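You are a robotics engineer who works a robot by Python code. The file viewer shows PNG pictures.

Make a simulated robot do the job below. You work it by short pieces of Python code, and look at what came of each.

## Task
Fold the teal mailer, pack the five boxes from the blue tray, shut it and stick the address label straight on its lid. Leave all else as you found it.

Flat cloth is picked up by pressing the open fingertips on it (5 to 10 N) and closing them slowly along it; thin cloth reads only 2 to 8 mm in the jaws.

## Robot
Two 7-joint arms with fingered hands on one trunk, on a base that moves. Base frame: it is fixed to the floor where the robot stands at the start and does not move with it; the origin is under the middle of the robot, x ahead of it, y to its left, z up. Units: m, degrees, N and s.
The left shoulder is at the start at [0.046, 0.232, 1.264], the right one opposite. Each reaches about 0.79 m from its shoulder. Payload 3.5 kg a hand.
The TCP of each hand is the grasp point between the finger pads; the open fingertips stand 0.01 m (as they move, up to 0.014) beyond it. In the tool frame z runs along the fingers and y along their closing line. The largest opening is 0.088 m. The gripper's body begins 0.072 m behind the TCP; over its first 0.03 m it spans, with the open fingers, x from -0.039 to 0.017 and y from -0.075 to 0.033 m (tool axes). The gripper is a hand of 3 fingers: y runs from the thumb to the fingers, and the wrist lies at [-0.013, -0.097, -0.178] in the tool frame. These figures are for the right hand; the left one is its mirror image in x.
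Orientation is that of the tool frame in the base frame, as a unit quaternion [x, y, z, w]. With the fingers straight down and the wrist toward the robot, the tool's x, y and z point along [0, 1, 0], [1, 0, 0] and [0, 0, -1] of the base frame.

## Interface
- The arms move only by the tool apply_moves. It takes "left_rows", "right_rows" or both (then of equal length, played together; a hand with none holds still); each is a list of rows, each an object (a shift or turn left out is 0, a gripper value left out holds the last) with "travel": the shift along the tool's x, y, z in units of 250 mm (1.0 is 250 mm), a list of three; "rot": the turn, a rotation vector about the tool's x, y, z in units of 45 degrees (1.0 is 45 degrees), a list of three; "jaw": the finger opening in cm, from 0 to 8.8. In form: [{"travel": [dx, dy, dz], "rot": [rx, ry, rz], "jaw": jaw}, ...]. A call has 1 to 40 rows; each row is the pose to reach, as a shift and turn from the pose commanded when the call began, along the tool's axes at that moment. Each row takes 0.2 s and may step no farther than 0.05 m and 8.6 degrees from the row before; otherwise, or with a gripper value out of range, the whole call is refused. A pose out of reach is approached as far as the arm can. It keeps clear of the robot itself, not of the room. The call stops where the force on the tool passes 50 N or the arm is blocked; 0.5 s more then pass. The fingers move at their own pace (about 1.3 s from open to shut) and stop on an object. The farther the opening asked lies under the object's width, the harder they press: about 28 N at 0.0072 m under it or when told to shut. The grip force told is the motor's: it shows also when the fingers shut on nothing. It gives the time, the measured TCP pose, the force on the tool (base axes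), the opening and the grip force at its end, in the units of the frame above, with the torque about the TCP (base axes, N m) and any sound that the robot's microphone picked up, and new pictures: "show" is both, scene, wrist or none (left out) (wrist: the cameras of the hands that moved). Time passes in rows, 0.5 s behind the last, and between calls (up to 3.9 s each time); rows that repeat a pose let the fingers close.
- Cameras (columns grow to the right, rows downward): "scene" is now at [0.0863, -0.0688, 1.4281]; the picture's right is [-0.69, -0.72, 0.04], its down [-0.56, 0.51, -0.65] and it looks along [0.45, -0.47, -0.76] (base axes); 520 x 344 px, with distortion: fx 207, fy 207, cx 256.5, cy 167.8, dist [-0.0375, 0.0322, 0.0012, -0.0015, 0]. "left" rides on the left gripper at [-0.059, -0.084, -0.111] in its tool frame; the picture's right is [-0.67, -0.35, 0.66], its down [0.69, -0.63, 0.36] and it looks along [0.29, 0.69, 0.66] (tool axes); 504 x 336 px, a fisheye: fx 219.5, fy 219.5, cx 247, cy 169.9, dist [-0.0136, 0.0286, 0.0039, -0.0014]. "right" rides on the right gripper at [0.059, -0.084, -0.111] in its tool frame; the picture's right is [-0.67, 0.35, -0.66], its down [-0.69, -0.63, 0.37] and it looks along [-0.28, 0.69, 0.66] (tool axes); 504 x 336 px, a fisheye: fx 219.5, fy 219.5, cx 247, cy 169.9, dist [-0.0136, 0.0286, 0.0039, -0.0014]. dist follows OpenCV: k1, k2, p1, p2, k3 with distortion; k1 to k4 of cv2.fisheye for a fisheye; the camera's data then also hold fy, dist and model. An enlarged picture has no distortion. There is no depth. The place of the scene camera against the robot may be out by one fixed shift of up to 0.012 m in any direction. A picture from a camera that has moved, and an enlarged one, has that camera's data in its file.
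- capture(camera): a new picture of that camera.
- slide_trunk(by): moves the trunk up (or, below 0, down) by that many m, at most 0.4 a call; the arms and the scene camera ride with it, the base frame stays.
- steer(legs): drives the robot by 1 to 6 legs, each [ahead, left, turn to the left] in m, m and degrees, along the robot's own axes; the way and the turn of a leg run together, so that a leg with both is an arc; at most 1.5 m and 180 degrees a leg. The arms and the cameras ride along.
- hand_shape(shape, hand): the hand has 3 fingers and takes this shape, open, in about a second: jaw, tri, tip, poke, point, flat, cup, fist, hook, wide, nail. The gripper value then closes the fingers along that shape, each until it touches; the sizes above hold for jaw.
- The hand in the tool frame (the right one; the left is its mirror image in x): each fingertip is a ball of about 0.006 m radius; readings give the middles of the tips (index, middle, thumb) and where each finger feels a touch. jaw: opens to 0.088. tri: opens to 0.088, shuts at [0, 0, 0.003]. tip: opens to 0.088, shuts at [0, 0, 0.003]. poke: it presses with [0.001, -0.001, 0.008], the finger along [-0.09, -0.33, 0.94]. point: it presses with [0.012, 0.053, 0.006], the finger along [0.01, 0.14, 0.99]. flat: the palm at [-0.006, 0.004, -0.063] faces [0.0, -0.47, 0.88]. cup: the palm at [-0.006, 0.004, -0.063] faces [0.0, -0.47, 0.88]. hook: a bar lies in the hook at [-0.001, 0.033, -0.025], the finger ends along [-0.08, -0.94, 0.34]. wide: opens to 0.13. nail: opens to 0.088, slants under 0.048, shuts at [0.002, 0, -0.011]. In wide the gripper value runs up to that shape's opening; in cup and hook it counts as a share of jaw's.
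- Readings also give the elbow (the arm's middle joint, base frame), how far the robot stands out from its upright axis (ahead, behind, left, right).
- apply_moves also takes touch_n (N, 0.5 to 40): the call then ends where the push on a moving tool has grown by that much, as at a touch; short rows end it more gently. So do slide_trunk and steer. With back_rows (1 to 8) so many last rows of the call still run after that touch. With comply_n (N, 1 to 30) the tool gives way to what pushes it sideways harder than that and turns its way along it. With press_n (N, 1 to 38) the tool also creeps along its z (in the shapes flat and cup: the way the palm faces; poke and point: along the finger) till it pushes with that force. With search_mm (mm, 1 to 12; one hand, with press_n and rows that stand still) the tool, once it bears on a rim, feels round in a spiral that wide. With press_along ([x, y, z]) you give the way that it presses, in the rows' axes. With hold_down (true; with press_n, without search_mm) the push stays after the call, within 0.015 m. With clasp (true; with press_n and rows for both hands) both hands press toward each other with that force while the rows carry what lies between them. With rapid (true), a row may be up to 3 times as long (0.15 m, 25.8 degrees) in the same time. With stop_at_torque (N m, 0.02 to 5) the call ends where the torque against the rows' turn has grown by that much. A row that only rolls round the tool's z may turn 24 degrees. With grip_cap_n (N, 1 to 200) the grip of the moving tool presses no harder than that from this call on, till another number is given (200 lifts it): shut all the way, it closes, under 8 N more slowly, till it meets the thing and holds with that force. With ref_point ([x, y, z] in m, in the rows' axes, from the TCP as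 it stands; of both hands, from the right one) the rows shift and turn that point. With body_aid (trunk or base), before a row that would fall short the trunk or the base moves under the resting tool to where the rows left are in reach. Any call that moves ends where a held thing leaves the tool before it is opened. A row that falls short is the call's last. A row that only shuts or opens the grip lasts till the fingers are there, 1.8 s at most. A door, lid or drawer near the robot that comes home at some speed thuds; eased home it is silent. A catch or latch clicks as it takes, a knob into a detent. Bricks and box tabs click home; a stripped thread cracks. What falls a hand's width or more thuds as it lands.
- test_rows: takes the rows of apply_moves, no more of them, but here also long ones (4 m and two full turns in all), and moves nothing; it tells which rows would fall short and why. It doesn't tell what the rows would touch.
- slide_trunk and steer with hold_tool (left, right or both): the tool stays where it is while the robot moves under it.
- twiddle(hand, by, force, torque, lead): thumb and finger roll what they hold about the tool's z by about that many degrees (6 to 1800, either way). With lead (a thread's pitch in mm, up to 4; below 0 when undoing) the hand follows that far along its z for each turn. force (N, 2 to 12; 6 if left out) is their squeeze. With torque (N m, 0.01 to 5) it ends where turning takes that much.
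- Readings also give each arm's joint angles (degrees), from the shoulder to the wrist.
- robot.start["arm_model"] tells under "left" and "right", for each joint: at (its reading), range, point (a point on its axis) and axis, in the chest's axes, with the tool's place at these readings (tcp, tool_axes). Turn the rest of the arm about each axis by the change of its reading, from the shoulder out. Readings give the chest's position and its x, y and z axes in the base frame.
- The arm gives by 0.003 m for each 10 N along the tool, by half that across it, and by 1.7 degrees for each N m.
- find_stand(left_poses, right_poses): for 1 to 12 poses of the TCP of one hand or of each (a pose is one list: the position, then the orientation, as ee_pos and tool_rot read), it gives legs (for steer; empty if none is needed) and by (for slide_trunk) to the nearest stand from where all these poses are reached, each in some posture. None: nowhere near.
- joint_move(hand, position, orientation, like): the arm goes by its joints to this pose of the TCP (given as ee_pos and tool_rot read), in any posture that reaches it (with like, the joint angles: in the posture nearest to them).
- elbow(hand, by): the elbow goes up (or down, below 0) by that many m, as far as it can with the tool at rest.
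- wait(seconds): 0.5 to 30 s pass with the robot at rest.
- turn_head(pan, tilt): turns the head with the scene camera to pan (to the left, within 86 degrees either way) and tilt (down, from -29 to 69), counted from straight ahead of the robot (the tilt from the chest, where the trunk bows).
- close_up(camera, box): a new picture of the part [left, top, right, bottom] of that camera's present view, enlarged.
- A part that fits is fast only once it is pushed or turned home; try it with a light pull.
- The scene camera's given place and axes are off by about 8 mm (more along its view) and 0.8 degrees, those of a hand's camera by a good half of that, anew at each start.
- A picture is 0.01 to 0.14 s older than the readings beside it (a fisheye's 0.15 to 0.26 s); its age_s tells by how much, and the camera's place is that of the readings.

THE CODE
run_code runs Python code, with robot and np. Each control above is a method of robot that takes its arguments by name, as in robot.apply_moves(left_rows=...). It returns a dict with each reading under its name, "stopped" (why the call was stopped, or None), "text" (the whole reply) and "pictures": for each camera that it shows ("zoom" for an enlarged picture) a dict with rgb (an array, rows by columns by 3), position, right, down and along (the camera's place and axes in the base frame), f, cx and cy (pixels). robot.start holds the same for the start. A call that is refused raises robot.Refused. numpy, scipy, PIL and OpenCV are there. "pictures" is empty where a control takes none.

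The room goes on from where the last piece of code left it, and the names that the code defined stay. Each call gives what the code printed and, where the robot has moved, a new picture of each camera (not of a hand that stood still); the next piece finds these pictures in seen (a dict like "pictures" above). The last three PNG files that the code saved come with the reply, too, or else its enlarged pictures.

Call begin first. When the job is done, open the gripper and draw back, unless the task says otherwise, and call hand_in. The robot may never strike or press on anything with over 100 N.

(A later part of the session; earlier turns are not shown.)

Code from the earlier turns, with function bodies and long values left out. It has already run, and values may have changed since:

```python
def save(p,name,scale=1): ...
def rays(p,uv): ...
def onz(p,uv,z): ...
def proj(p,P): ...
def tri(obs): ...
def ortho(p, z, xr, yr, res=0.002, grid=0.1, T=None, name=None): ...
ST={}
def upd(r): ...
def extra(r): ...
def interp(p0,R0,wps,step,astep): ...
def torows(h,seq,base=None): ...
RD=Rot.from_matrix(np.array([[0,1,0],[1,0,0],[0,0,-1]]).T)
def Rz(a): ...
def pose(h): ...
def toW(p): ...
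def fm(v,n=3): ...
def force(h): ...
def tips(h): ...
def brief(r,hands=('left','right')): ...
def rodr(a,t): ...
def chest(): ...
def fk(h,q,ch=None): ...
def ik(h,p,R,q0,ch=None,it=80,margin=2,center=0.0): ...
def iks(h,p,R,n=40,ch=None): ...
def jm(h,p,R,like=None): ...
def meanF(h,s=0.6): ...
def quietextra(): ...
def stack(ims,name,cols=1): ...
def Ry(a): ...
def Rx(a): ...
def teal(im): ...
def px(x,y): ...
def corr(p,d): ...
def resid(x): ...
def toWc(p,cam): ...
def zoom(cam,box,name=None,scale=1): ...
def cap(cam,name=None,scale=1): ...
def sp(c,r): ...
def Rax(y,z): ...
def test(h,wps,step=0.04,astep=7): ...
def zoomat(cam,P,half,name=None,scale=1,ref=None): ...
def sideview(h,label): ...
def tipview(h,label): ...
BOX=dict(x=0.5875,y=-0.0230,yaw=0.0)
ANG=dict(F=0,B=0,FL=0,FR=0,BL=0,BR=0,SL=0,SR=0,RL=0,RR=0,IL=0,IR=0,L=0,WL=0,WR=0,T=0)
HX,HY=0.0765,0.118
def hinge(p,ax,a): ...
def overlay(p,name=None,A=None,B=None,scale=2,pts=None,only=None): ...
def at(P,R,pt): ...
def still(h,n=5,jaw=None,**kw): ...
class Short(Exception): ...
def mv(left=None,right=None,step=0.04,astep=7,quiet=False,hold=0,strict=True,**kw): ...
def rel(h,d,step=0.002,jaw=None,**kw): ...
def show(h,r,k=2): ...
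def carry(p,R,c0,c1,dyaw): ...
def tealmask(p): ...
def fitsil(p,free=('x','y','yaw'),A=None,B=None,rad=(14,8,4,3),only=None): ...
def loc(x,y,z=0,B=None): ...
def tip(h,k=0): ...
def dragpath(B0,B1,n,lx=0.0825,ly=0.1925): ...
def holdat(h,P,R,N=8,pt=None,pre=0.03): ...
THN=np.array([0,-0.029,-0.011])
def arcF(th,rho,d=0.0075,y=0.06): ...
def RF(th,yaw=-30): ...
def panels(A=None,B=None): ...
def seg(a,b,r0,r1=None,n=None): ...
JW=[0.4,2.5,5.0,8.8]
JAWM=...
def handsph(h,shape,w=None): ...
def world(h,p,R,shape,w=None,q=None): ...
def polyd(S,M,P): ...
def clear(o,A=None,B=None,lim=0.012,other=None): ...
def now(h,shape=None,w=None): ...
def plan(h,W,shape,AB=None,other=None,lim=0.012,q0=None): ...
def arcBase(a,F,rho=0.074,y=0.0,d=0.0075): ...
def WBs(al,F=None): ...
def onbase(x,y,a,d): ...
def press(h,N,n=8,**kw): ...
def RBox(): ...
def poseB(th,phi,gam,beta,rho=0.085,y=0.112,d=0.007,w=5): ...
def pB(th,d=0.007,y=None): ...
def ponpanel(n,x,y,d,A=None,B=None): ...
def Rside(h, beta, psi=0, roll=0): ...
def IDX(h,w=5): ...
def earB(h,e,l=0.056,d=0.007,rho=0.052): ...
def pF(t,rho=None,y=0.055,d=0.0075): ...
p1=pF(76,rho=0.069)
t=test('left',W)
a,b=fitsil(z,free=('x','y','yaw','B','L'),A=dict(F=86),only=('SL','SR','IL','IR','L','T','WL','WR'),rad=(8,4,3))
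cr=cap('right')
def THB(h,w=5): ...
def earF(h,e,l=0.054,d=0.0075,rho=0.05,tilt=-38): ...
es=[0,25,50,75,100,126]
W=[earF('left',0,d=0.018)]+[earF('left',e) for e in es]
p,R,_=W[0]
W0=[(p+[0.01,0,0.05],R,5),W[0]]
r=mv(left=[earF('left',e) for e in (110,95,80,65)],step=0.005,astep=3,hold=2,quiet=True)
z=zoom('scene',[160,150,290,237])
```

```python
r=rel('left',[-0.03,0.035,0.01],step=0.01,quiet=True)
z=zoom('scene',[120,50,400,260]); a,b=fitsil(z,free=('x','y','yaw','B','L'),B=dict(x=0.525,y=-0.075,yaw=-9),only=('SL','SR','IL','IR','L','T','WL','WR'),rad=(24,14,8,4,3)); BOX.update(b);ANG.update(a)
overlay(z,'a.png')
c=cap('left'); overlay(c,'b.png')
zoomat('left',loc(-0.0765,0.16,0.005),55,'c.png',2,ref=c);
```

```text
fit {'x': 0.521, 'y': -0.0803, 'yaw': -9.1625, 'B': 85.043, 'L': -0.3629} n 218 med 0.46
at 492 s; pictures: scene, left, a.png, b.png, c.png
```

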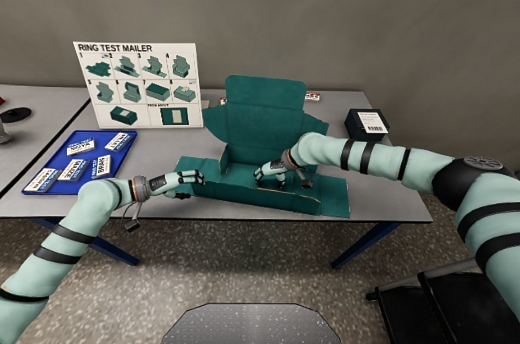

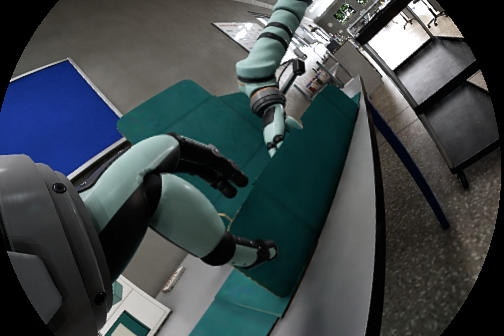

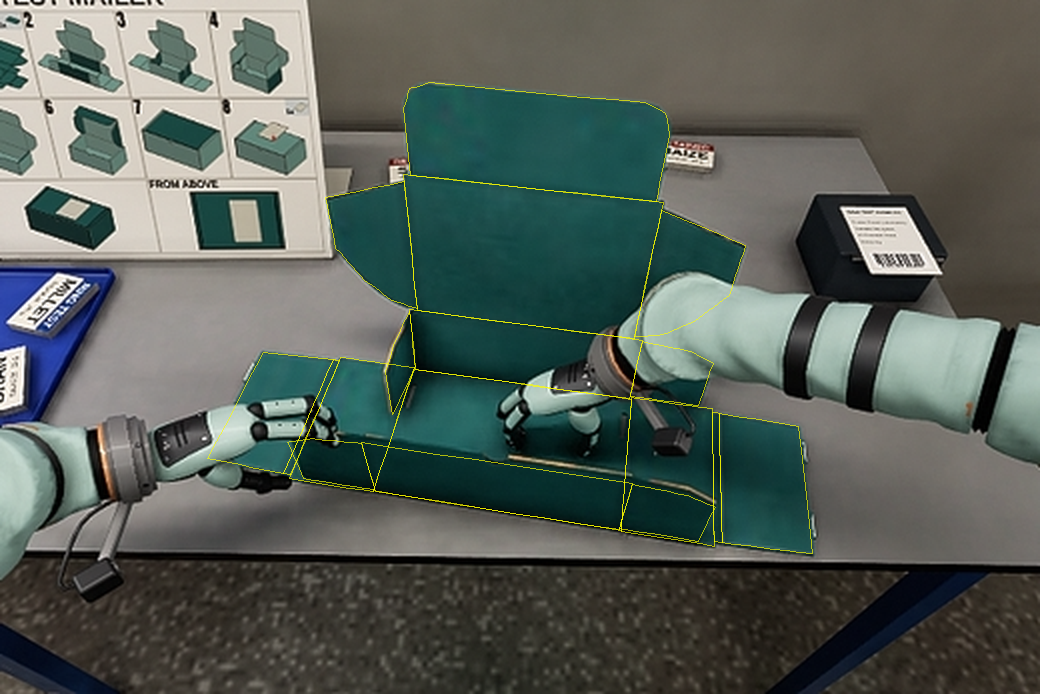

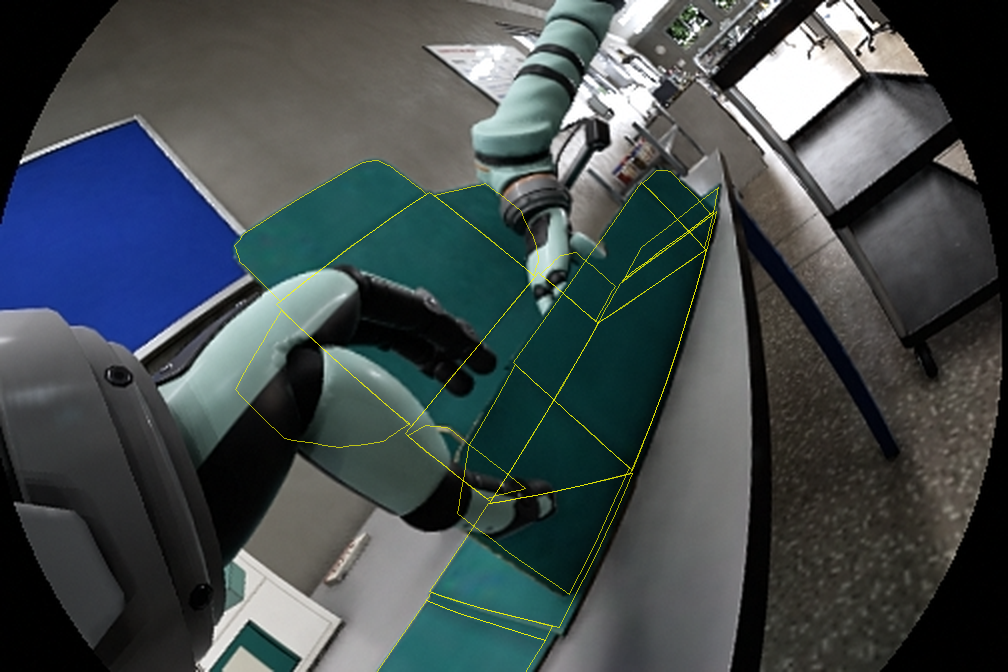

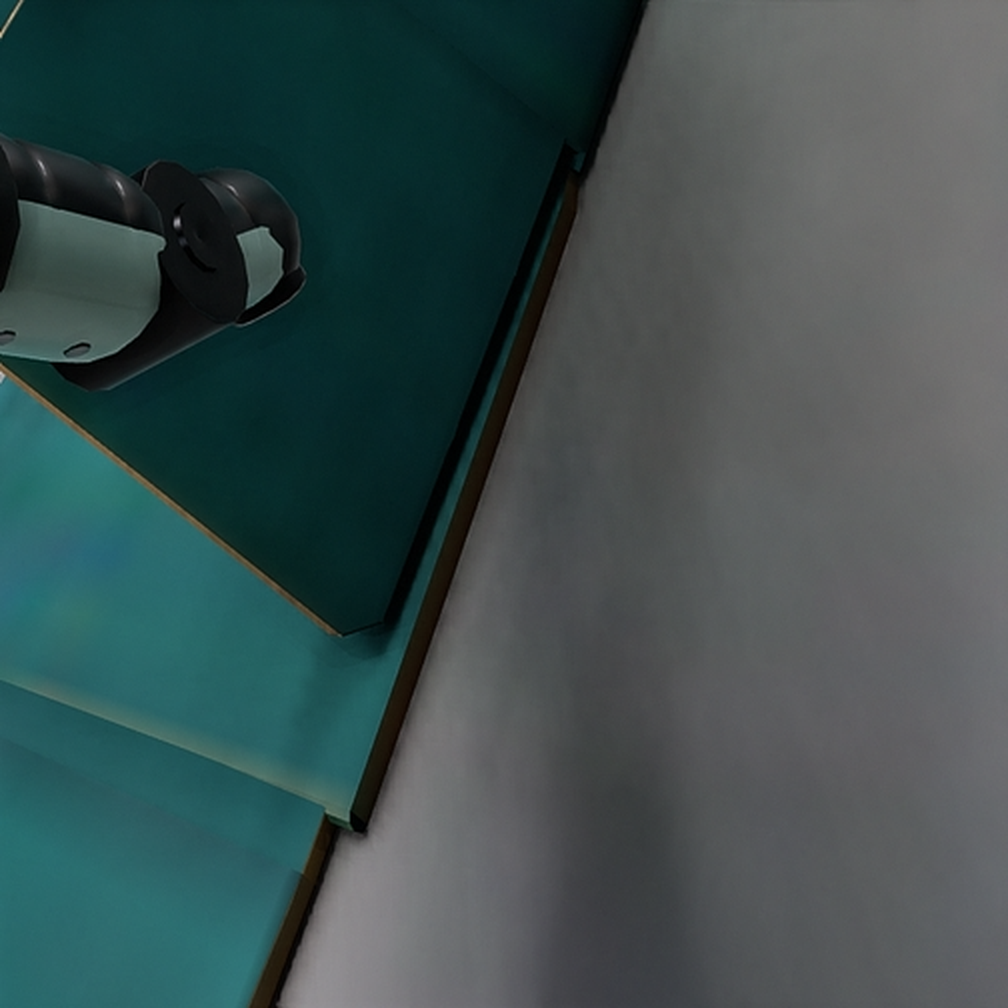

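```python
ANG['F']=93
def pullF(F,d):
    R=RBox()*Rz(-25)*Ry(-20)*RD
    return (at(ponpanel('F',-HX-0.068,0.06,-d,dict(F=F)),R,np.array([0.002,0.0306,0.003])),R,5)
p,R,_=pullF(93,0.016)
W=[(pose('left')[0]+[0,0,0.05],pose('left')[1],5),(p+[0,0,0.045],R,5),(p,R,5),pullF(85,0.0075),pullF(72,0.0075)]
plan('left',W,'jaw',[(None,None)]*3+[(dict(F=85),None),(dict(F=72),None)],other=now('right'))
es=[0,25,50,75,100,126]
W2=[earF('left',0,d=0.018,rho=0.022,l=0.057,tilt=-44)]+[earF('left',e,rho=0.022,l=0.057,tilt=-44) for e in es]
plan('left',W2,'jaw',[(dict(F=88),None)]+[(dict(FL=e,F=88),None) for e in es],other=now('right'))
print(test('left',W),test('left',W2))
```

```text
0 [0.449, 0.093, 0.910] e0.000 [14, 44, -9, 112, 113, -56, -37] elb [0.12, 0.37, 0.93] 
1 [0.449, 0.003, 0.885] e0.000 [21, 26, -26, 127, 43, -79, 37] elb [0.15, 0.28, 0.89] 
2 [0.449, 0.003, 0.840] e0.000 [17, 26, -29, 122, 37, -68, 32] elb [0.13, 0.29, 0.88] index/F:5
3 [0.431, 0.006, 0.842] e0.000 [15, 27, -29, 125, 36, -69, 33] elb [0.12, 0.29, 0.88] index/F:-3 middle/F:4
4 [0.416, 0.008, 0.840] e0.000 [12, 28, -30, 128, 34, -69, 33] elb [0.10, 0.30, 0.88] index/F:-2 middle/F:3
0 [0.471, 0.091, 0.828] e0.000 [4, 26, -7, 107, 95, -39, -51] elb [0.06, 0.30, 0.88] index/FL:6 thumb/FL:9
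1 [0.481, 0.090, 0.827] e0.000 [6, 25, -8, 105, 95, -39, -51] elb [0.07, 0.30, 0.88] thumb/FL:-2
2 [0.502, 0.081, 0.826] e0.000 [15, 28, -9, 93, 113, -51, -59] elb [0.12, 0.30, 0.89] thumb/FL:-2
3 [0.518, 0.063, 0.825] e0.000 [24, 27, -10, 81, 123, -65, -63] elb [0.17, 0.29, 0.90] thumb/FL:-1 middle/BL:9
4 [0.525, 0.040, 0.824] e0.000 [32, 25, -12, 69, 131, -78, -64] elb [0.21, 0.27, 0.91] thumb/FL:-0 thumb/SL:12
5 [0.522, 0.014, 0.824] e0.000 [40, 22, -14, 58, 137, -92, -64] elb [0.25, 0.25, 0.93] thumb/FL:0 thumb/base:11 thumb/SL:12
6 [0.507, -0.009, 0.824] e0.000 [46, 18, -15, 49, 141, -105, -63] elb [0.27, 0.22, 0.94] thumb/FL:1 thumb/base:12
every row is in reach
left fingertips at the last pose, as now bent (base frame): [[0.393, -0.193, 0.85], [0.405, -0.185, 0.85], [0.366, -0.139, 0.829]] every row is in reach
left fingertips at the last pose, as now bent (base frame): [[0.441, -0.236, 0.845], [0.452, -0.243, 0.844], [0.47, -0.2, 0.801]]
at 492 s; pictures: scene
```

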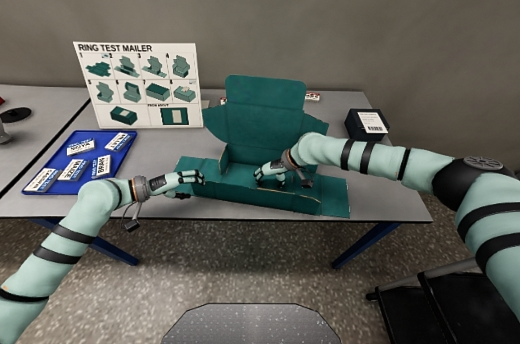

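```python
r=mv(left=W[:2],step=0.02,quiet=True); r=mv(left=W[2:3],step=0.01,quiet=True)
r=mv(left=W[3:],step=0.004,hold=3,quiet=True); show('left',r,0)
r=mv(left=[W[2],W[1]],step=0.005,quiet=True)
overlay(cap('right'),'c.png',A=dict(F=87))
ANG['F']=87
def eF(h,e,d=0.008): return earF(h,e,d=d,rho=0.022,l=0.057,tilt=-44)
p,R,_=eF('left',0,d=0.018)
r=mv(left=[(p+[-0.005,0,0.075],R,5)],step=0.02,quiet=True); r=mv(left=[(p,R,5)],step=0.01,quiet=True)
for al in([0,10,20,30],[40,50,60,75,90]):
    r=mv(left=[eF('left',e) for e in al],step=0.005,astep=3,hold=4,touch_n=3); 
    if r['stopped']: break
    show('left',r,2)
z=zoom('scene',[160,130,300,223]); overlay(z,'a.png',A=dict(FL=al[-1]),pts=tips('left'))
```

```text
[0.4379, -0.0125, 0.8463] F [1.53, -0.12, -0.14] Fo [1.02, -0.21, 13.34] [[-0.0062, 0.0277, 0.003], None, None] [-0.0051, 0.0306, 0.0043]
t 509.3 stopped: None
  left p [0.5031, 0.0800, 0.8285] y [0.39, -0.60, 0.70] z [0.38, -0.59, -0.72] F [-0.6, 1.1, 0.1] T [0.02, 0.04, 0.03] w 0.0502 g 0.1 q [53, 64, -82, 94, 40, 33, 9] elb [0.23, 0.40, 1.06]
   >> left_mean force: [-0.59, 0.97, -0.79]
   >> left_touch: [-, -, [0.0023, -0.0278, 0.0062]]
   >> right_mean force: [-0.42, -0.56, 14.17]
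   >> right_still pressing with: 14
   >> right_touch: [[0.0075, 0.0326, 0.0095], [-0.0067, 0.03, 0.0101], [0.003, -0.0371, 0.0097]]
[0.4915, 0.0975, 0.8048] F [-0.94, 0.64, -0.79] Fo [-0.15, -0.68, 14.17] [None, None, [0.0023, -0.0278, 0.0062]] [-0.0002, -0.0316, 0.0024]
t 513.4 stopped: None
  left p [0.5223, 0.0244, 0.8281] y [0.08, -0.72, 0.69] z [0.07, -0.68, -0.73] F [0.0, 0.1, -0.3] T [0.00, 0.00, 0.03] w 0.0504 g 0.1 q [72, 48, -102, 66, 9, 63, 28] elb [0.32, 0.31, 1.08]
   >> left_mean force: [0.33, 0.91, 0.13]
   >> left_touch: [-, -, [-0.001, -0.0279, 0.0056]]
   >> right_mean force: [-0.27, 0.39, 14.38]
   >> right_still pressing with: 14
   >> right_touch: [-, [-0.0077, 0.0295, 0.0102], [0.0032, -0.0345, 0.0092]]
[0.5198, 0.0455, 0.8046] F [-0.08, 0.96, 0.13] Fo [-0.41, 0.24, 14.38] [None, None, [-0.001, -0.0279, 0.0056]] [-0.0002, -0.0316, 0.0024]
at 513 s; pictures: scene, left, c.png, a.png
```

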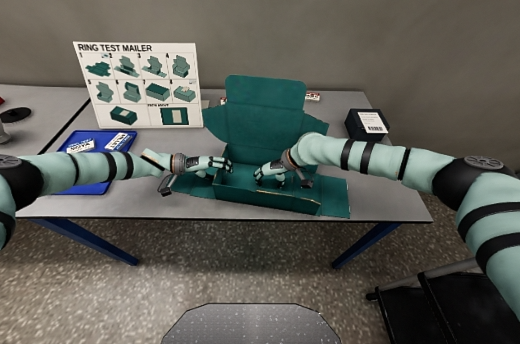

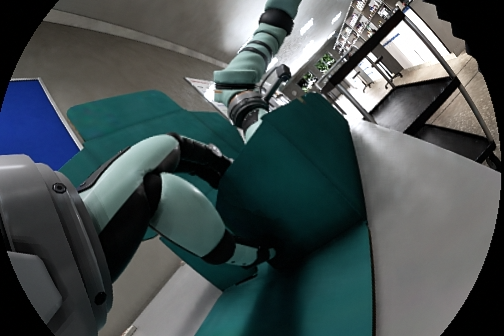

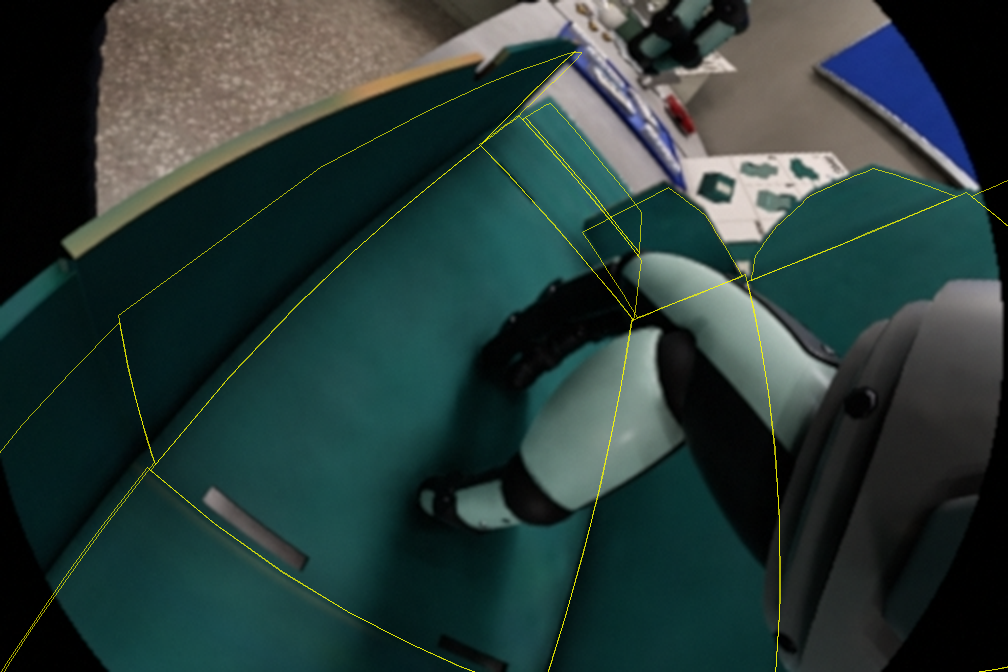

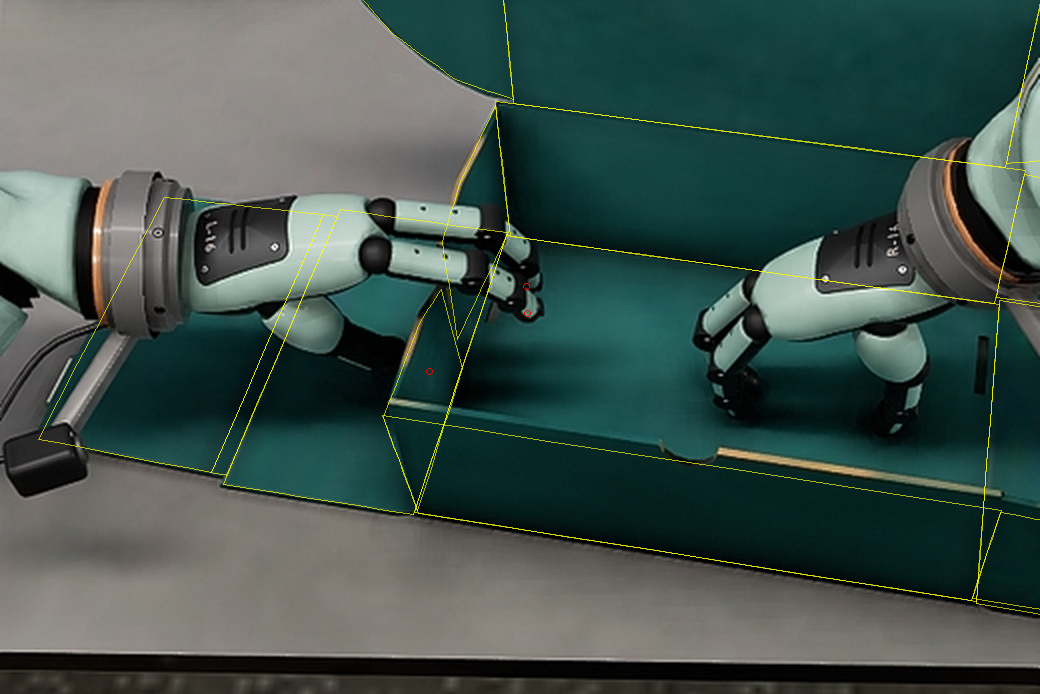

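```python
r=mv(left=[eF('left',e) for e in (100,110,118,126)],step=0.005,astep=3,hold=4,touch_n=3)
z=zoom('scene',[160,130,300,223]); overlay(z,'a.png',A=dict(FL=126,F=90),pts=tips('left'))
r=mv(left=[eF('left',e) for e in (110,95,80,65)],step=0.005,astep=3,quiet=True)
p,R=pose('left')
r=mv(left=[(p+[0,0.03,0.05],R),(p+[0,0.07,0.09],R)],step=0.015)
z=zoom('scene',[160,130,300,223]); overlay(z,'b.png',A=dict(FL=88,F=90))
overlay(cap('left'),'c.png',A=dict(FL=88,F=90))
```

```text
t 516.5 stopped: None
  left p [0.5063, -0.0089, 0.8299] y [-0.11, -0.71, 0.70] z [-0.11, -0.69, -0.72] F [0.5, 0.3, -1.4] T [0.01, -0.03, 0.04] w 0.049 g 0.0 q [75, 38, -105, 53, -4, 82, 27] elb [0.34, 0.26, 1.07]
   >> left_mean force: [0.7, 0.69, 0.19]
   >> left_touch: [-, -, [-0.0028, -0.0276, 0.0046]]
   >> right_mean force: [-0.51, -0.26, 14.03]
   >> right_still pressing with: 14
   >> right_touch: [[0.0081, 0.0337, 0.0102], [-0.0086, 0.0302, 0.0101], [0.0028, -0.0357, 0.0099]]
t 522.4 stopped: None
  left p [0.5221, 0.1220, 0.9180] y [0.21, -0.69, 0.70] z [0.21, -0.66, -0.72] F [0.3, -0.7, 0.1] T [0.02, 0.01, -0.01] w 0.0504 g 0.0 q [76, 71, -100, 86, 14, 56, 32] elb [0.26, 0.40, 1.15]
   >> right_still pressing with: 14
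   >> right_touch: [-, [-0.0081, 0.0316, 0.0091], [0.0029, -0.0359, 0.0094]]
at 522 s; pictures: scene, left, a.png, b.png, c.png
```

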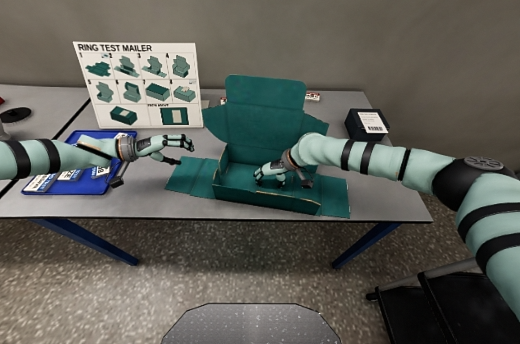

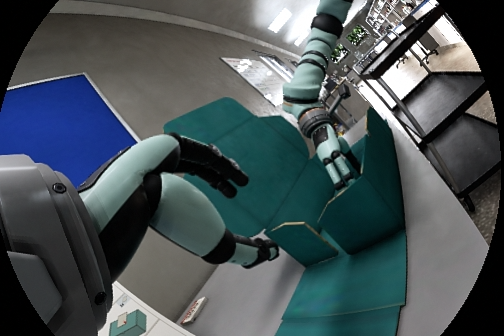

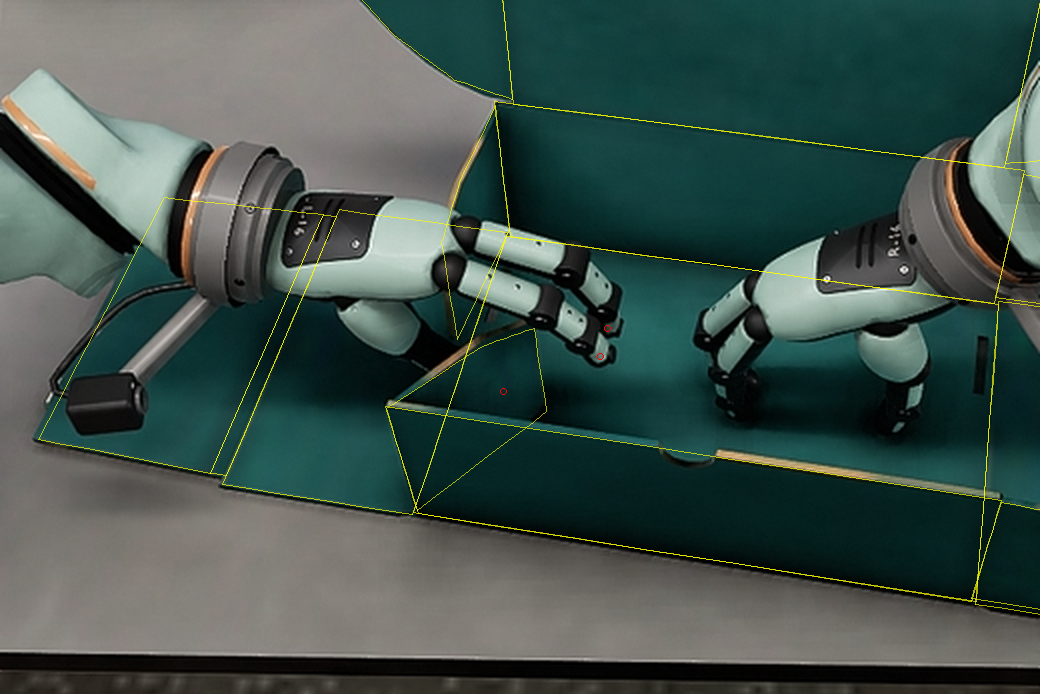

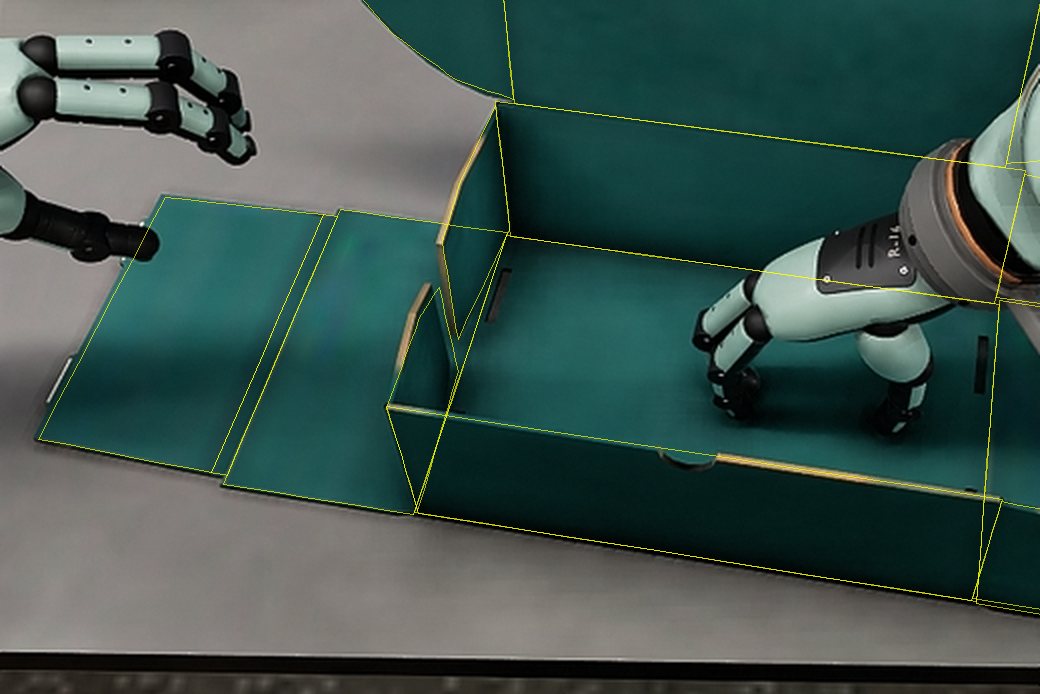

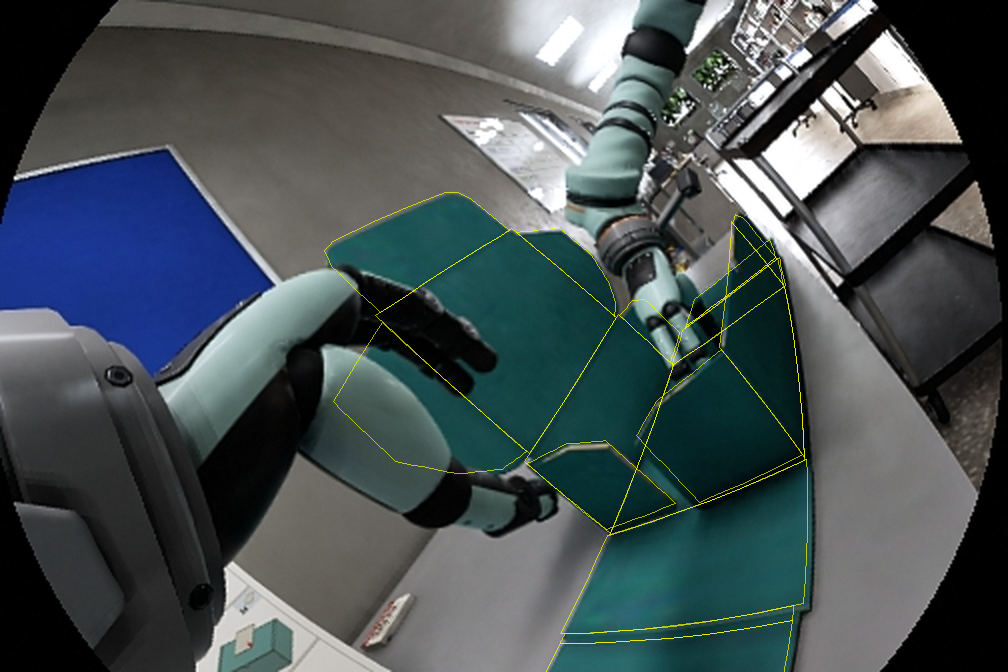

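```python
ANG.update(F=90,FL=85)
p,R=pose('left'); r=mv(left=[(np.array([0.43,0.24,0.92]),R)],step=0.03,quiet=True)
p,R=pose('right')
Rp=RBox()*Ry(-5)*RD
Pp=loc(-HX-0.0005,-0.04,0.068)
W=[(p+[0,0,0.05],R,5),(p+[-0.03,0,0.11],Rz(-25)*R,5),(Pp+[0,0,0.05],Rp,3),(Pp,Rp,3)]
plan('right',W,'jaw'); t=test('right',W); assert 'every row' in t,t
r=mv(right=W[:3],step=0.02,quiet=True); r=mv(right=W[3:],step=0.008,touch_n=3)
r=still('right',3,jaw=0,grip_cap_n=15)
cap('right','a.png',1.6)
```

```text
0 [0.510, -0.120, 0.843] e0.000 [74, 45, -77, 86, 111, -50, -20] elb [0.33, -0.44, 1.10] 
1 [0.480, -0.120, 0.903] e0.000 [81, 54, -80, 109, 79, -50, 40] elb [0.32, -0.46, 1.15] 
2 [0.439, -0.107, 0.898] e0.000 [78, 36, -79, 120, 76, -124, 151] elb [0.35, -0.39, 1.10] 
3 [0.439, -0.107, 0.848] e0.000 [71, 33, -82, 116, 66, -119, 147] elb [0.34, -0.39, 1.06] 
t 530.1 stopped: None
  right p [0.4380, -0.1057, 0.8479] y [0.98, -0.16, 0.08] z [0.08, -0.01, -1.00] F [-0.1, -0.7, 0.2] T [-0.00, 0.05, -0.01] w 0.0292 g 0.0 q [80, 33, -89, 116, 69, -114, 152] elb [0.35, -0.38, 1.09]
t 532.0 stopped: None
  right p [0.4380, -0.1058, 0.8480] y [0.98, -0.16, 0.08] z [0.08, -0.01, -1.00] F [-1.2, -0.2, -0.6] T [-0.00, 0.01, -0.03] w 0.0 g 14.9 q [80, 34, -89, 116, 69, -114, 153] elb [0.35, -0.38, 1.09]
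   >> left_mean force: [0.07, -0.07, 0.14]
   >> right_mean force: [0.07, 0.04, -0.02]
   >> right_touch: [[0.0062, -0.0009, 0.0033], [-0.0094, 0.0003, 0.0029], [0.0004, -0.0029, 0.0016]]
at 532 s; pictures: scene, right, left, a.png
```

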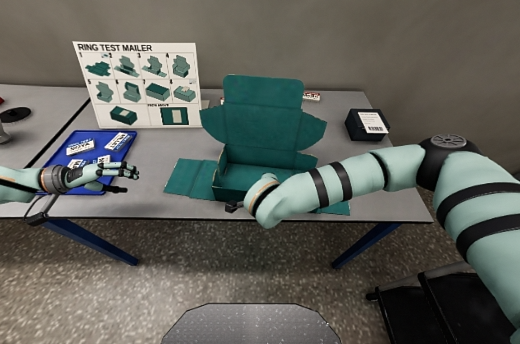

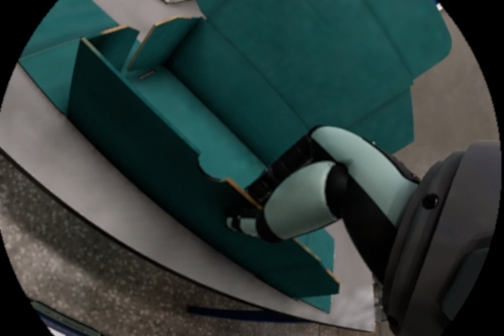

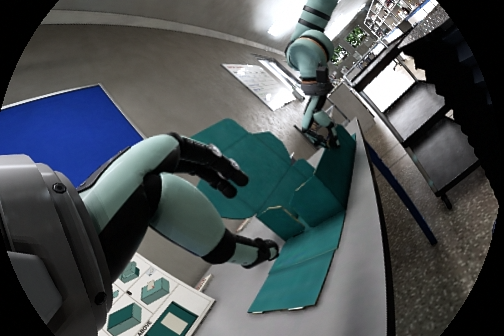

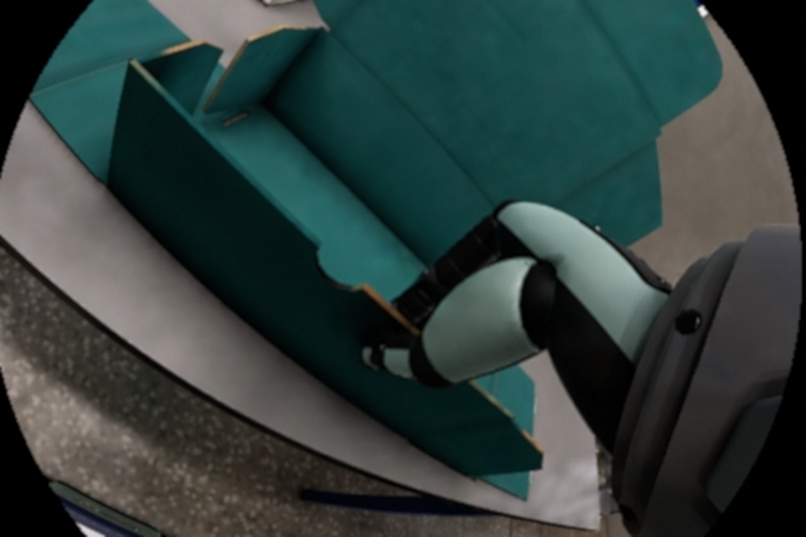

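```python
SILP=('SL','SR','IL','IR','L','T','WL','WR')
def refit(name='a.png',free=('x','y','yaw','B','L'),only=SILP,box=(110,40,410,280),rad=(20,12,6,3),**kw):
    z=zoom('scene',box); a,b=fitsil(z,free=free,only=only,rad=rad,**kw); BOX.update(b); ANG.update(a)
    if name: overlay(z,name)
    return z
refit(None)
p,R=pose('right'); c0=np.array([BOX['x'],BOX['y'],p[2]])
B1=dict(x=0.443,y=-0.07,yaw=0)
W=[carry(p,R,c0,[B1['x'],B1['y'],p[2]],-BOX['yaw'])]
t=test('right',W); assert 'every row' in t,t
r=mv(right=W,step=0.005,astep=1,hold=2)
BOX.update(B1); refit();
```

```text
fit {'x': 0.5209, 'y': -0.0771, 'yaw': -7.1111, 'B': 84.2016, 'L': -0.1698} n 190 med 0.39
t 535.7 stopped: None
  right p [0.3650, -0.1092, 0.8493] y [1.00, -0.03, 0.08] z [0.08, -0.00, -1.00] F [-0.2, -0.2, -0.4] T [0.00, 0.00, 0.05] w 0.0 g 15.2 q [79, 34, -94, 130, 70, -124, 162] elb [0.35, -0.38, 1.09]
   >> left_mean force: [-0.03, -0.27, -0.38]
   >> right_mean force: [-0.04, 0.34, -0.09]
   >> right_touch: [[0.0007, 0.0002, 0.0028], [-0.008, 0.001, 0.0029], [-0.0004, -0.003, 0.0019]]
fit {'x': 0.4413, 'y': -0.0691, 'yaw': 2.1588, 'B': 84.0899, 'L': -0.2751} n 179 med 0.32
at 536 s; pictures: scene, right, a.png
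```

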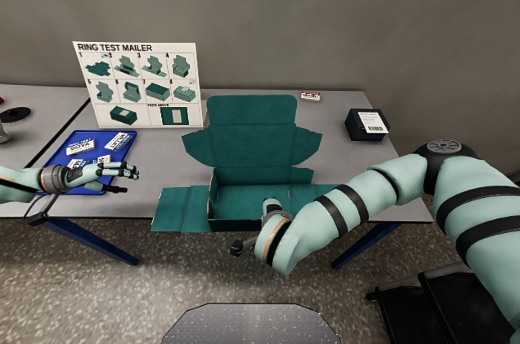

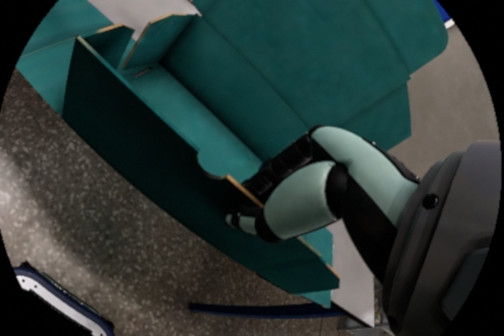

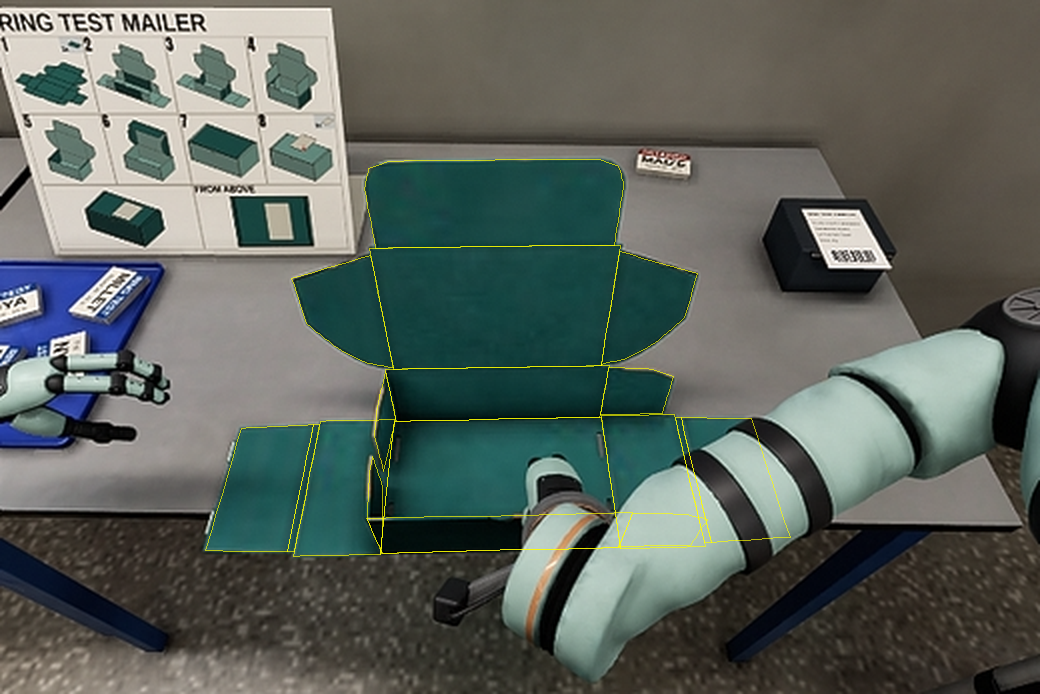

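```python
r=still('right',3,jaw=3,grip_cap_n=200)
p,R=pose('right'); Rh=RBox()*Rz(80)*RD
W=[(p+[0,0,0.05],R,3),(loc(-0.02,-0.06,0.12),RBox()*Rz(45)*RD,5),(loc(0.008,-0.06,0.10),Rh,5),(loc(0.008,-0.06,0.016),Rh,5)]
oR=plan('right',W,'jaw'); t=test('right',W); assert 'every row' in t,t
r=mv(right=W,step=0.02,hold=2,quiet=True)
r=mv(right=[(loc(0.008,-0.06,0.005),Rh)],step=0.002,touch_n=3,quiet=True)
r=press('right',13)
refit(None)
def hookS(h,S,fl=None,x=None,l=0.071,d=0.0075):
    s=1 if h=='left' else -1; n='L' if s>0 else 'R'
    fl=np.interp(S,[0,30],[0,14]) if fl is None else fl
    x=np.interp(S,[8,40],[-0.056,-0.035]) if x is None else x
    A={'S'+n:S,'R'+n:fl,'I'+n:fl}
    R=RBox()*Rz(-s*np.interp(S,[5,50],[45,75]))*Ry(np.interp(S+2*fl,[0,110],[-35,-20]))*RD
    return (at(ponpanel('I'+n,x,s*(0.209+l),d,A),R,THN),R,4.5),A
Ss=[0,4,10,20,35,55,75,90]
W=[hookS('left',S)[0] for S in Ss]
for a in iks('left',W[0][0],W[0][1],20)[:6]: print(round(a[0]),fm(a[1],0),fm(a[2],2))
plan('left',W,'nail',[(hookS('left',S)[1],None) for S in Ss],other=now('right'));
print(ST['left_joint angles'])
```

```text
t 537.5 stopped: None
  right p [0.3652, -0.1093, 0.8494] y [1.00, -0.04, 0.08] z [0.08, -0.00, -1.00] F [-0.4, 0.0, -0.5] T [0.02, -0.00, 0.02] w 0.0322 g 0.1 q [79, 34, -94, 130, 70, -124, 162] elb [0.35, -0.38, 1.09]
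   >> left_mean force: [-0.14, -0.05, 0.04]
   >> right_mean force: [-0.01, -0.02, -0.15]
0 [0.365, -0.109, 0.899] e0.000 [84, 36, -88, 135, 81, -128, 164] elb [0.36, -0.38, 1.12] 
1 [0.424, -0.130, 0.900] e0.000 [77, 57, -78, 125, 67, -61, 65] elb [0.31, -0.49, 1.13] 
2 [0.452, -0.129, 0.880] e0.000 [77, 54, -78, 105, 107, -49, -9] elb [0.32, -0.47, 1.13] 
3 [0.452, -0.129, 0.796] e0.000 [67, 48, -78, 97, 99, -45, -16] elb [0.31, -0.46, 1.07] thumb/base:5 middle/base:5 index/base:6 thumb/table:7 middle/table:7 index/table:8
t 545.7 stopped: None
  right p [0.4511, -0.1275, 0.7922] y [0.14, 0.99, -0.00] z [0.00, -0.00, -1.00] F [-0.2, 0.7, 12.3] T [0.12, 0.09, -0.03] w 0.0446 g 5.5 q [74, 48, -89, 96, 102, -36, -18] elb [0.33, -0.45, 1.09]
   >> left_mean force: [0.06, 0.06, 0.07]
   >> right_mean force: [-1.03, -0.53, 11.94]
   >> right_still pressing with: 13
   >> right_touch: [[0.0089, 0.0308, 0.0109], -, [0.0036, -0.031, 0.0104]]
fit {'x': 0.4412, 'y': -0.0699, 'yaw': 1.9874, 'B': 84.1436, 'L': 0.2188} n 234 med 0.43
35 [-10, 36, -1, 109, 109, -42, -59] [-0.01, 0.35, 0.91]
35 [-10, 42, -6, 109, 112, -36, -63] [-0.00, 0.37, 0.93]
35 [-10, 42, -6, 109, 113, -36, -63] [-0.00, 0.37, 0.93]
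35 [-10, 42, -6, 109, 113, -35, -63] [-0.00, 0.37, 0.93]
35 [-9, 21, 10, 109, -110, 61, 94] [-0.01, 0.29, 0.88]
35 [-9, 21, 10, 109, -110, 61, 94] [-0.01, 0.28, 0.88]
0 [0.397, 0.188, 0.781] e0.000 [35, 81, -82, 110, 66, 35, -24] elb [0.15, 0.45, 1.09] thumb/IL:-3
1 [0.398, 0.188, 0.797] e0.000 [35, 84, -81, 114, 70, 32, -25] elb [0.14, 0.46, 1.11] thumb/IL:-2
2 [0.398, 0.183, 0.820] e0.000 [39, 87, -81, 117, 67, 27, -18] elb [0.14, 0.46, 1.13] thumb/IL:0
3 [0.402, 0.167, 0.856] e0.000 [49, 91, -84, 121, 54, 19, 2] elb [0.15, 0.46, 1.16] thumb/IL:0
4 [0.409, 0.131, 0.897] e0.000 [75, 90, -101, 122, 29, 16, 33] elb [0.19, 0.44, 1.19] thumb/IL:-0
5 [0.409, 0.084, 0.927] e0.000 [95, 83, -116, 122, 15, 17, 51] elb [0.23, 0.42, 1.23] thumb/IL:-0
6 [0.411, 0.030, 0.940] e0.000 [100, 75, -114, 125, 20, 5, 60] elb [0.26, 0.39, 1.23] thumb/IL:-0
7 [0.412, -0.011, 0.938] e0.000 [99, 68, -109, 124, 24, -3, 63] elb [0.29, 0.36, 1.22] thumb/IL:-0
[68.0, 89.8, -102.0, 92.2, 4.0, 73.8, 22.9]
at 546 s; pictures: scene, right, 425_zoom.png
```

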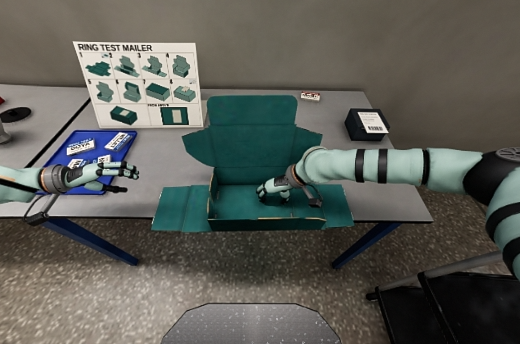

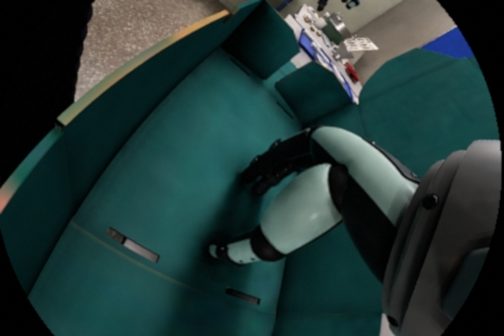

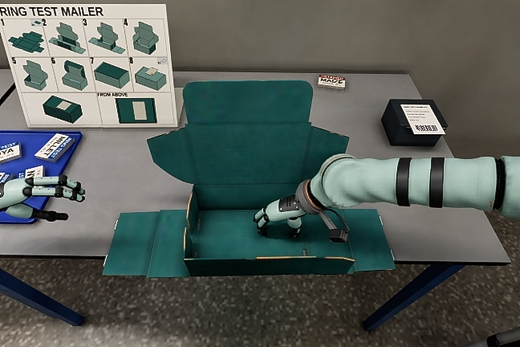

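```python
r=upd(robot.hand_shape(shape='nail',hand='left'))
def hk(h,S,**kw):
    kw.setdefault('l',np.interp(S,[4,20],[0.074,0.070])); kw.setdefault('x',np.interp(S,[8,40],[-0.060,-0.03])); return hookS(h,S,**kw)
(p,R,_),A=hk('left',0,d=0.012)
out=RBox().apply([-0.018,0.018,0])
W=[(p+out+[0,0,0.07],R,4.5),(p+out,R,4.5),(p,R,4.5)]
plan('left',W,'nail'); t=test('left',W); assert 'every row' in t,t
r=mv(left=W[:1],step=0.025,hold=2,quiet=True); r=mv(left=W[1:2],step=0.01,quiet=True); r=mv(left=W[2:],step=0.005,touch_n=3)
for al in([1,3,6,10],[15,20,27,35]):
    r=mv(left=[hk('left',S)[0] for S in al],step=0.005,astep=3,hold=4,touch_n=4,quiet=True)
    if r['stopped']: brief(r); break
    show('left',r,2)
z=zoom('scene',[110,130,310,263]); overlay(z,'a.png',A=hk('left',al[-1])[1],pts=tips('left'))
```

```text
0 [0.375, 0.208, 0.847] e0.000 [42, 95, -89, 123, 67, 38, -22] elb [0.13, 0.47, 1.16] 
1 [0.375, 0.208, 0.777] e0.000 [36, 84, -88, 111, 62, 42, -24] elb [0.14, 0.46, 1.11] thumb/IL:11 middle/IL:12
2 [0.393, 0.190, 0.777] e0.000 [37, 81, -86, 110, 66, 38, -25] elb [0.15, 0.45, 1.09] thumb/IL:3 middle/IL:11
t 551.7 stopped: None
  left p [0.3934, 0.1903, 0.7769] y [0.60, -0.56, 0.57] z [0.41, -0.39, -0.82] F [0.7, 0.4, -0.7] T [0.03, -0.01, 0.00] w 0.0432 g 0.1 q [45, 81, -96, 109, 67, 43, -26] elb [0.17, 0.44, 1.11]
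   >> right_still pressing with: 13
   >> right_touch: [[0.0079, 0.0313, 0.01], [-0.0055, 0.028, 0.0095], [0.0032, -0.03, 0.0102]]
[0.3744, 0.2076, 0.8150] F [-0.66, 0.47, -0.25] Fo [0.77, 1.31, 12.87] [None, None, [-0.0013, -0.0257, -0.0153]] [-0.0006, -0.0289, -0.0108]
[0.3973, 0.1568, 0.8924] F [-0.73, 0.78, -0.38] Fo [1.04, 0.87, 12.72] [None, None, [-0.0027, -0.0238, -0.0122]] [-0.0006, -0.0289, -0.0108]
at 560 s; pictures: scene, left, a.png
```

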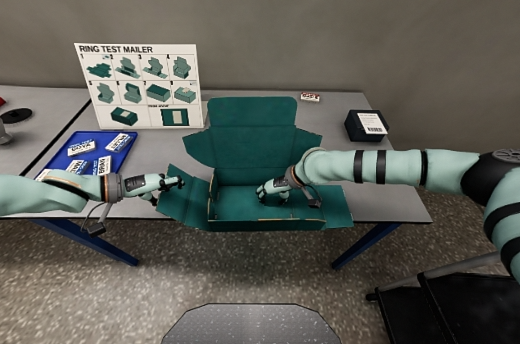

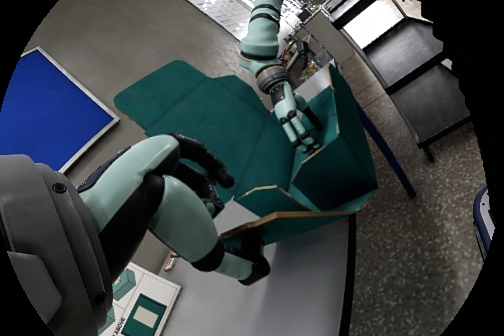

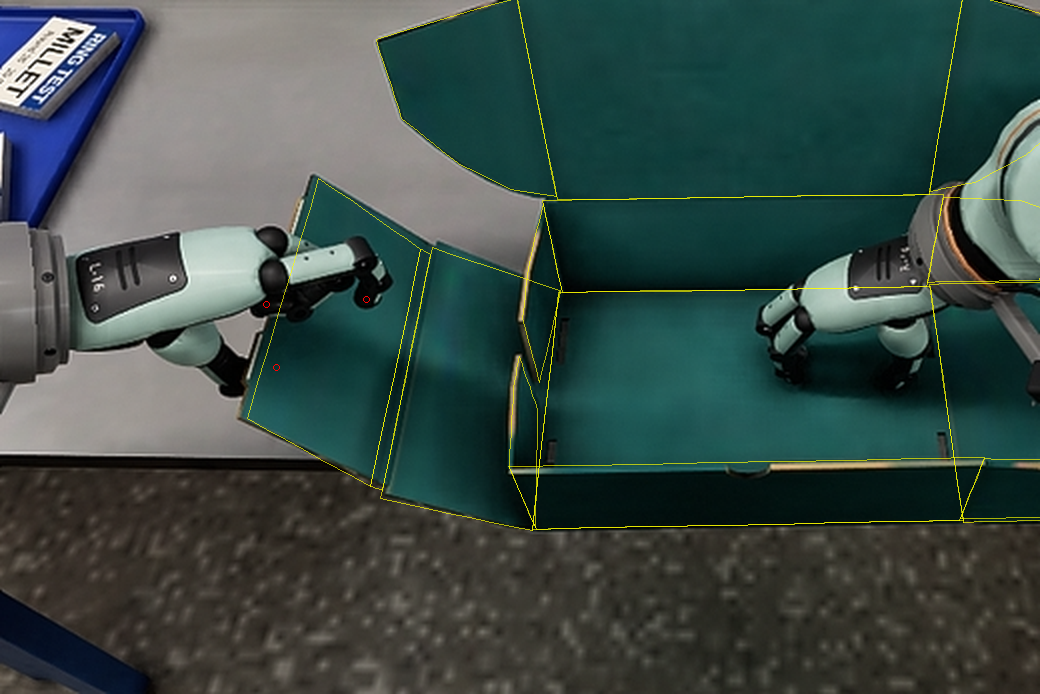

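```python
for al in([45,55,65,75],[82,88]):
    r=mv(left=[hk('left',S,l=0.068)[0] for S in al],step=0.005,astep=3,hold=4,touch_n=4,quiet=True)
    if r['stopped']: brief(r); break
    show('left',r,2)
z=zoom('scene',[130,120,330,253]); overlay(z,'a.png',A=hk('left',88)[1],pts=tips('left'))
if not r['stopped']:
    r=mv(left=[hk('left',90,fl=f,l=0.066)[0] for f in(20,25,30,35)],step=0.005,astep=3,hold=4,touch_n=4,quiet=True); show('left',r,2)
    z=zoom('scene',[130,120,330,253]); overlay(z,'b.png',A=hk('left',90,fl=35)[1],pts=tips('left'))
    overlay(cap('right'),'c.png',A=hk('left',90,fl=35)[1])
```

```text
[0.4066, 0.0596, 0.9375] F [0.31, 0.86, -0.37] Fo [0.42, 1.32, 12.72] [None, None, [-0.0045, -0.0261, -0.0056]] [-0.0006, -0.0289, -0.0108]
[0.4073, 0.0258, 0.9345] F [0.14, 1.25, 0.61] Fo [0.84, 1.54, 12.95] [None, None, [-0.0046, -0.0262, -0.0052]] [-0.0006, -0.0289, -0.0108]
[0.4086, -0.0177, 0.9020] F [-0.07, 1.26, 1.43] Fo [0.60, 1.41, 12.92] [None, None, [0.0022, -0.0261, -0.0037]] [-0.0004, -0.0287, -0.0111]
at 572 s; pictures: scene, left, a.png, b.png, c.png
```

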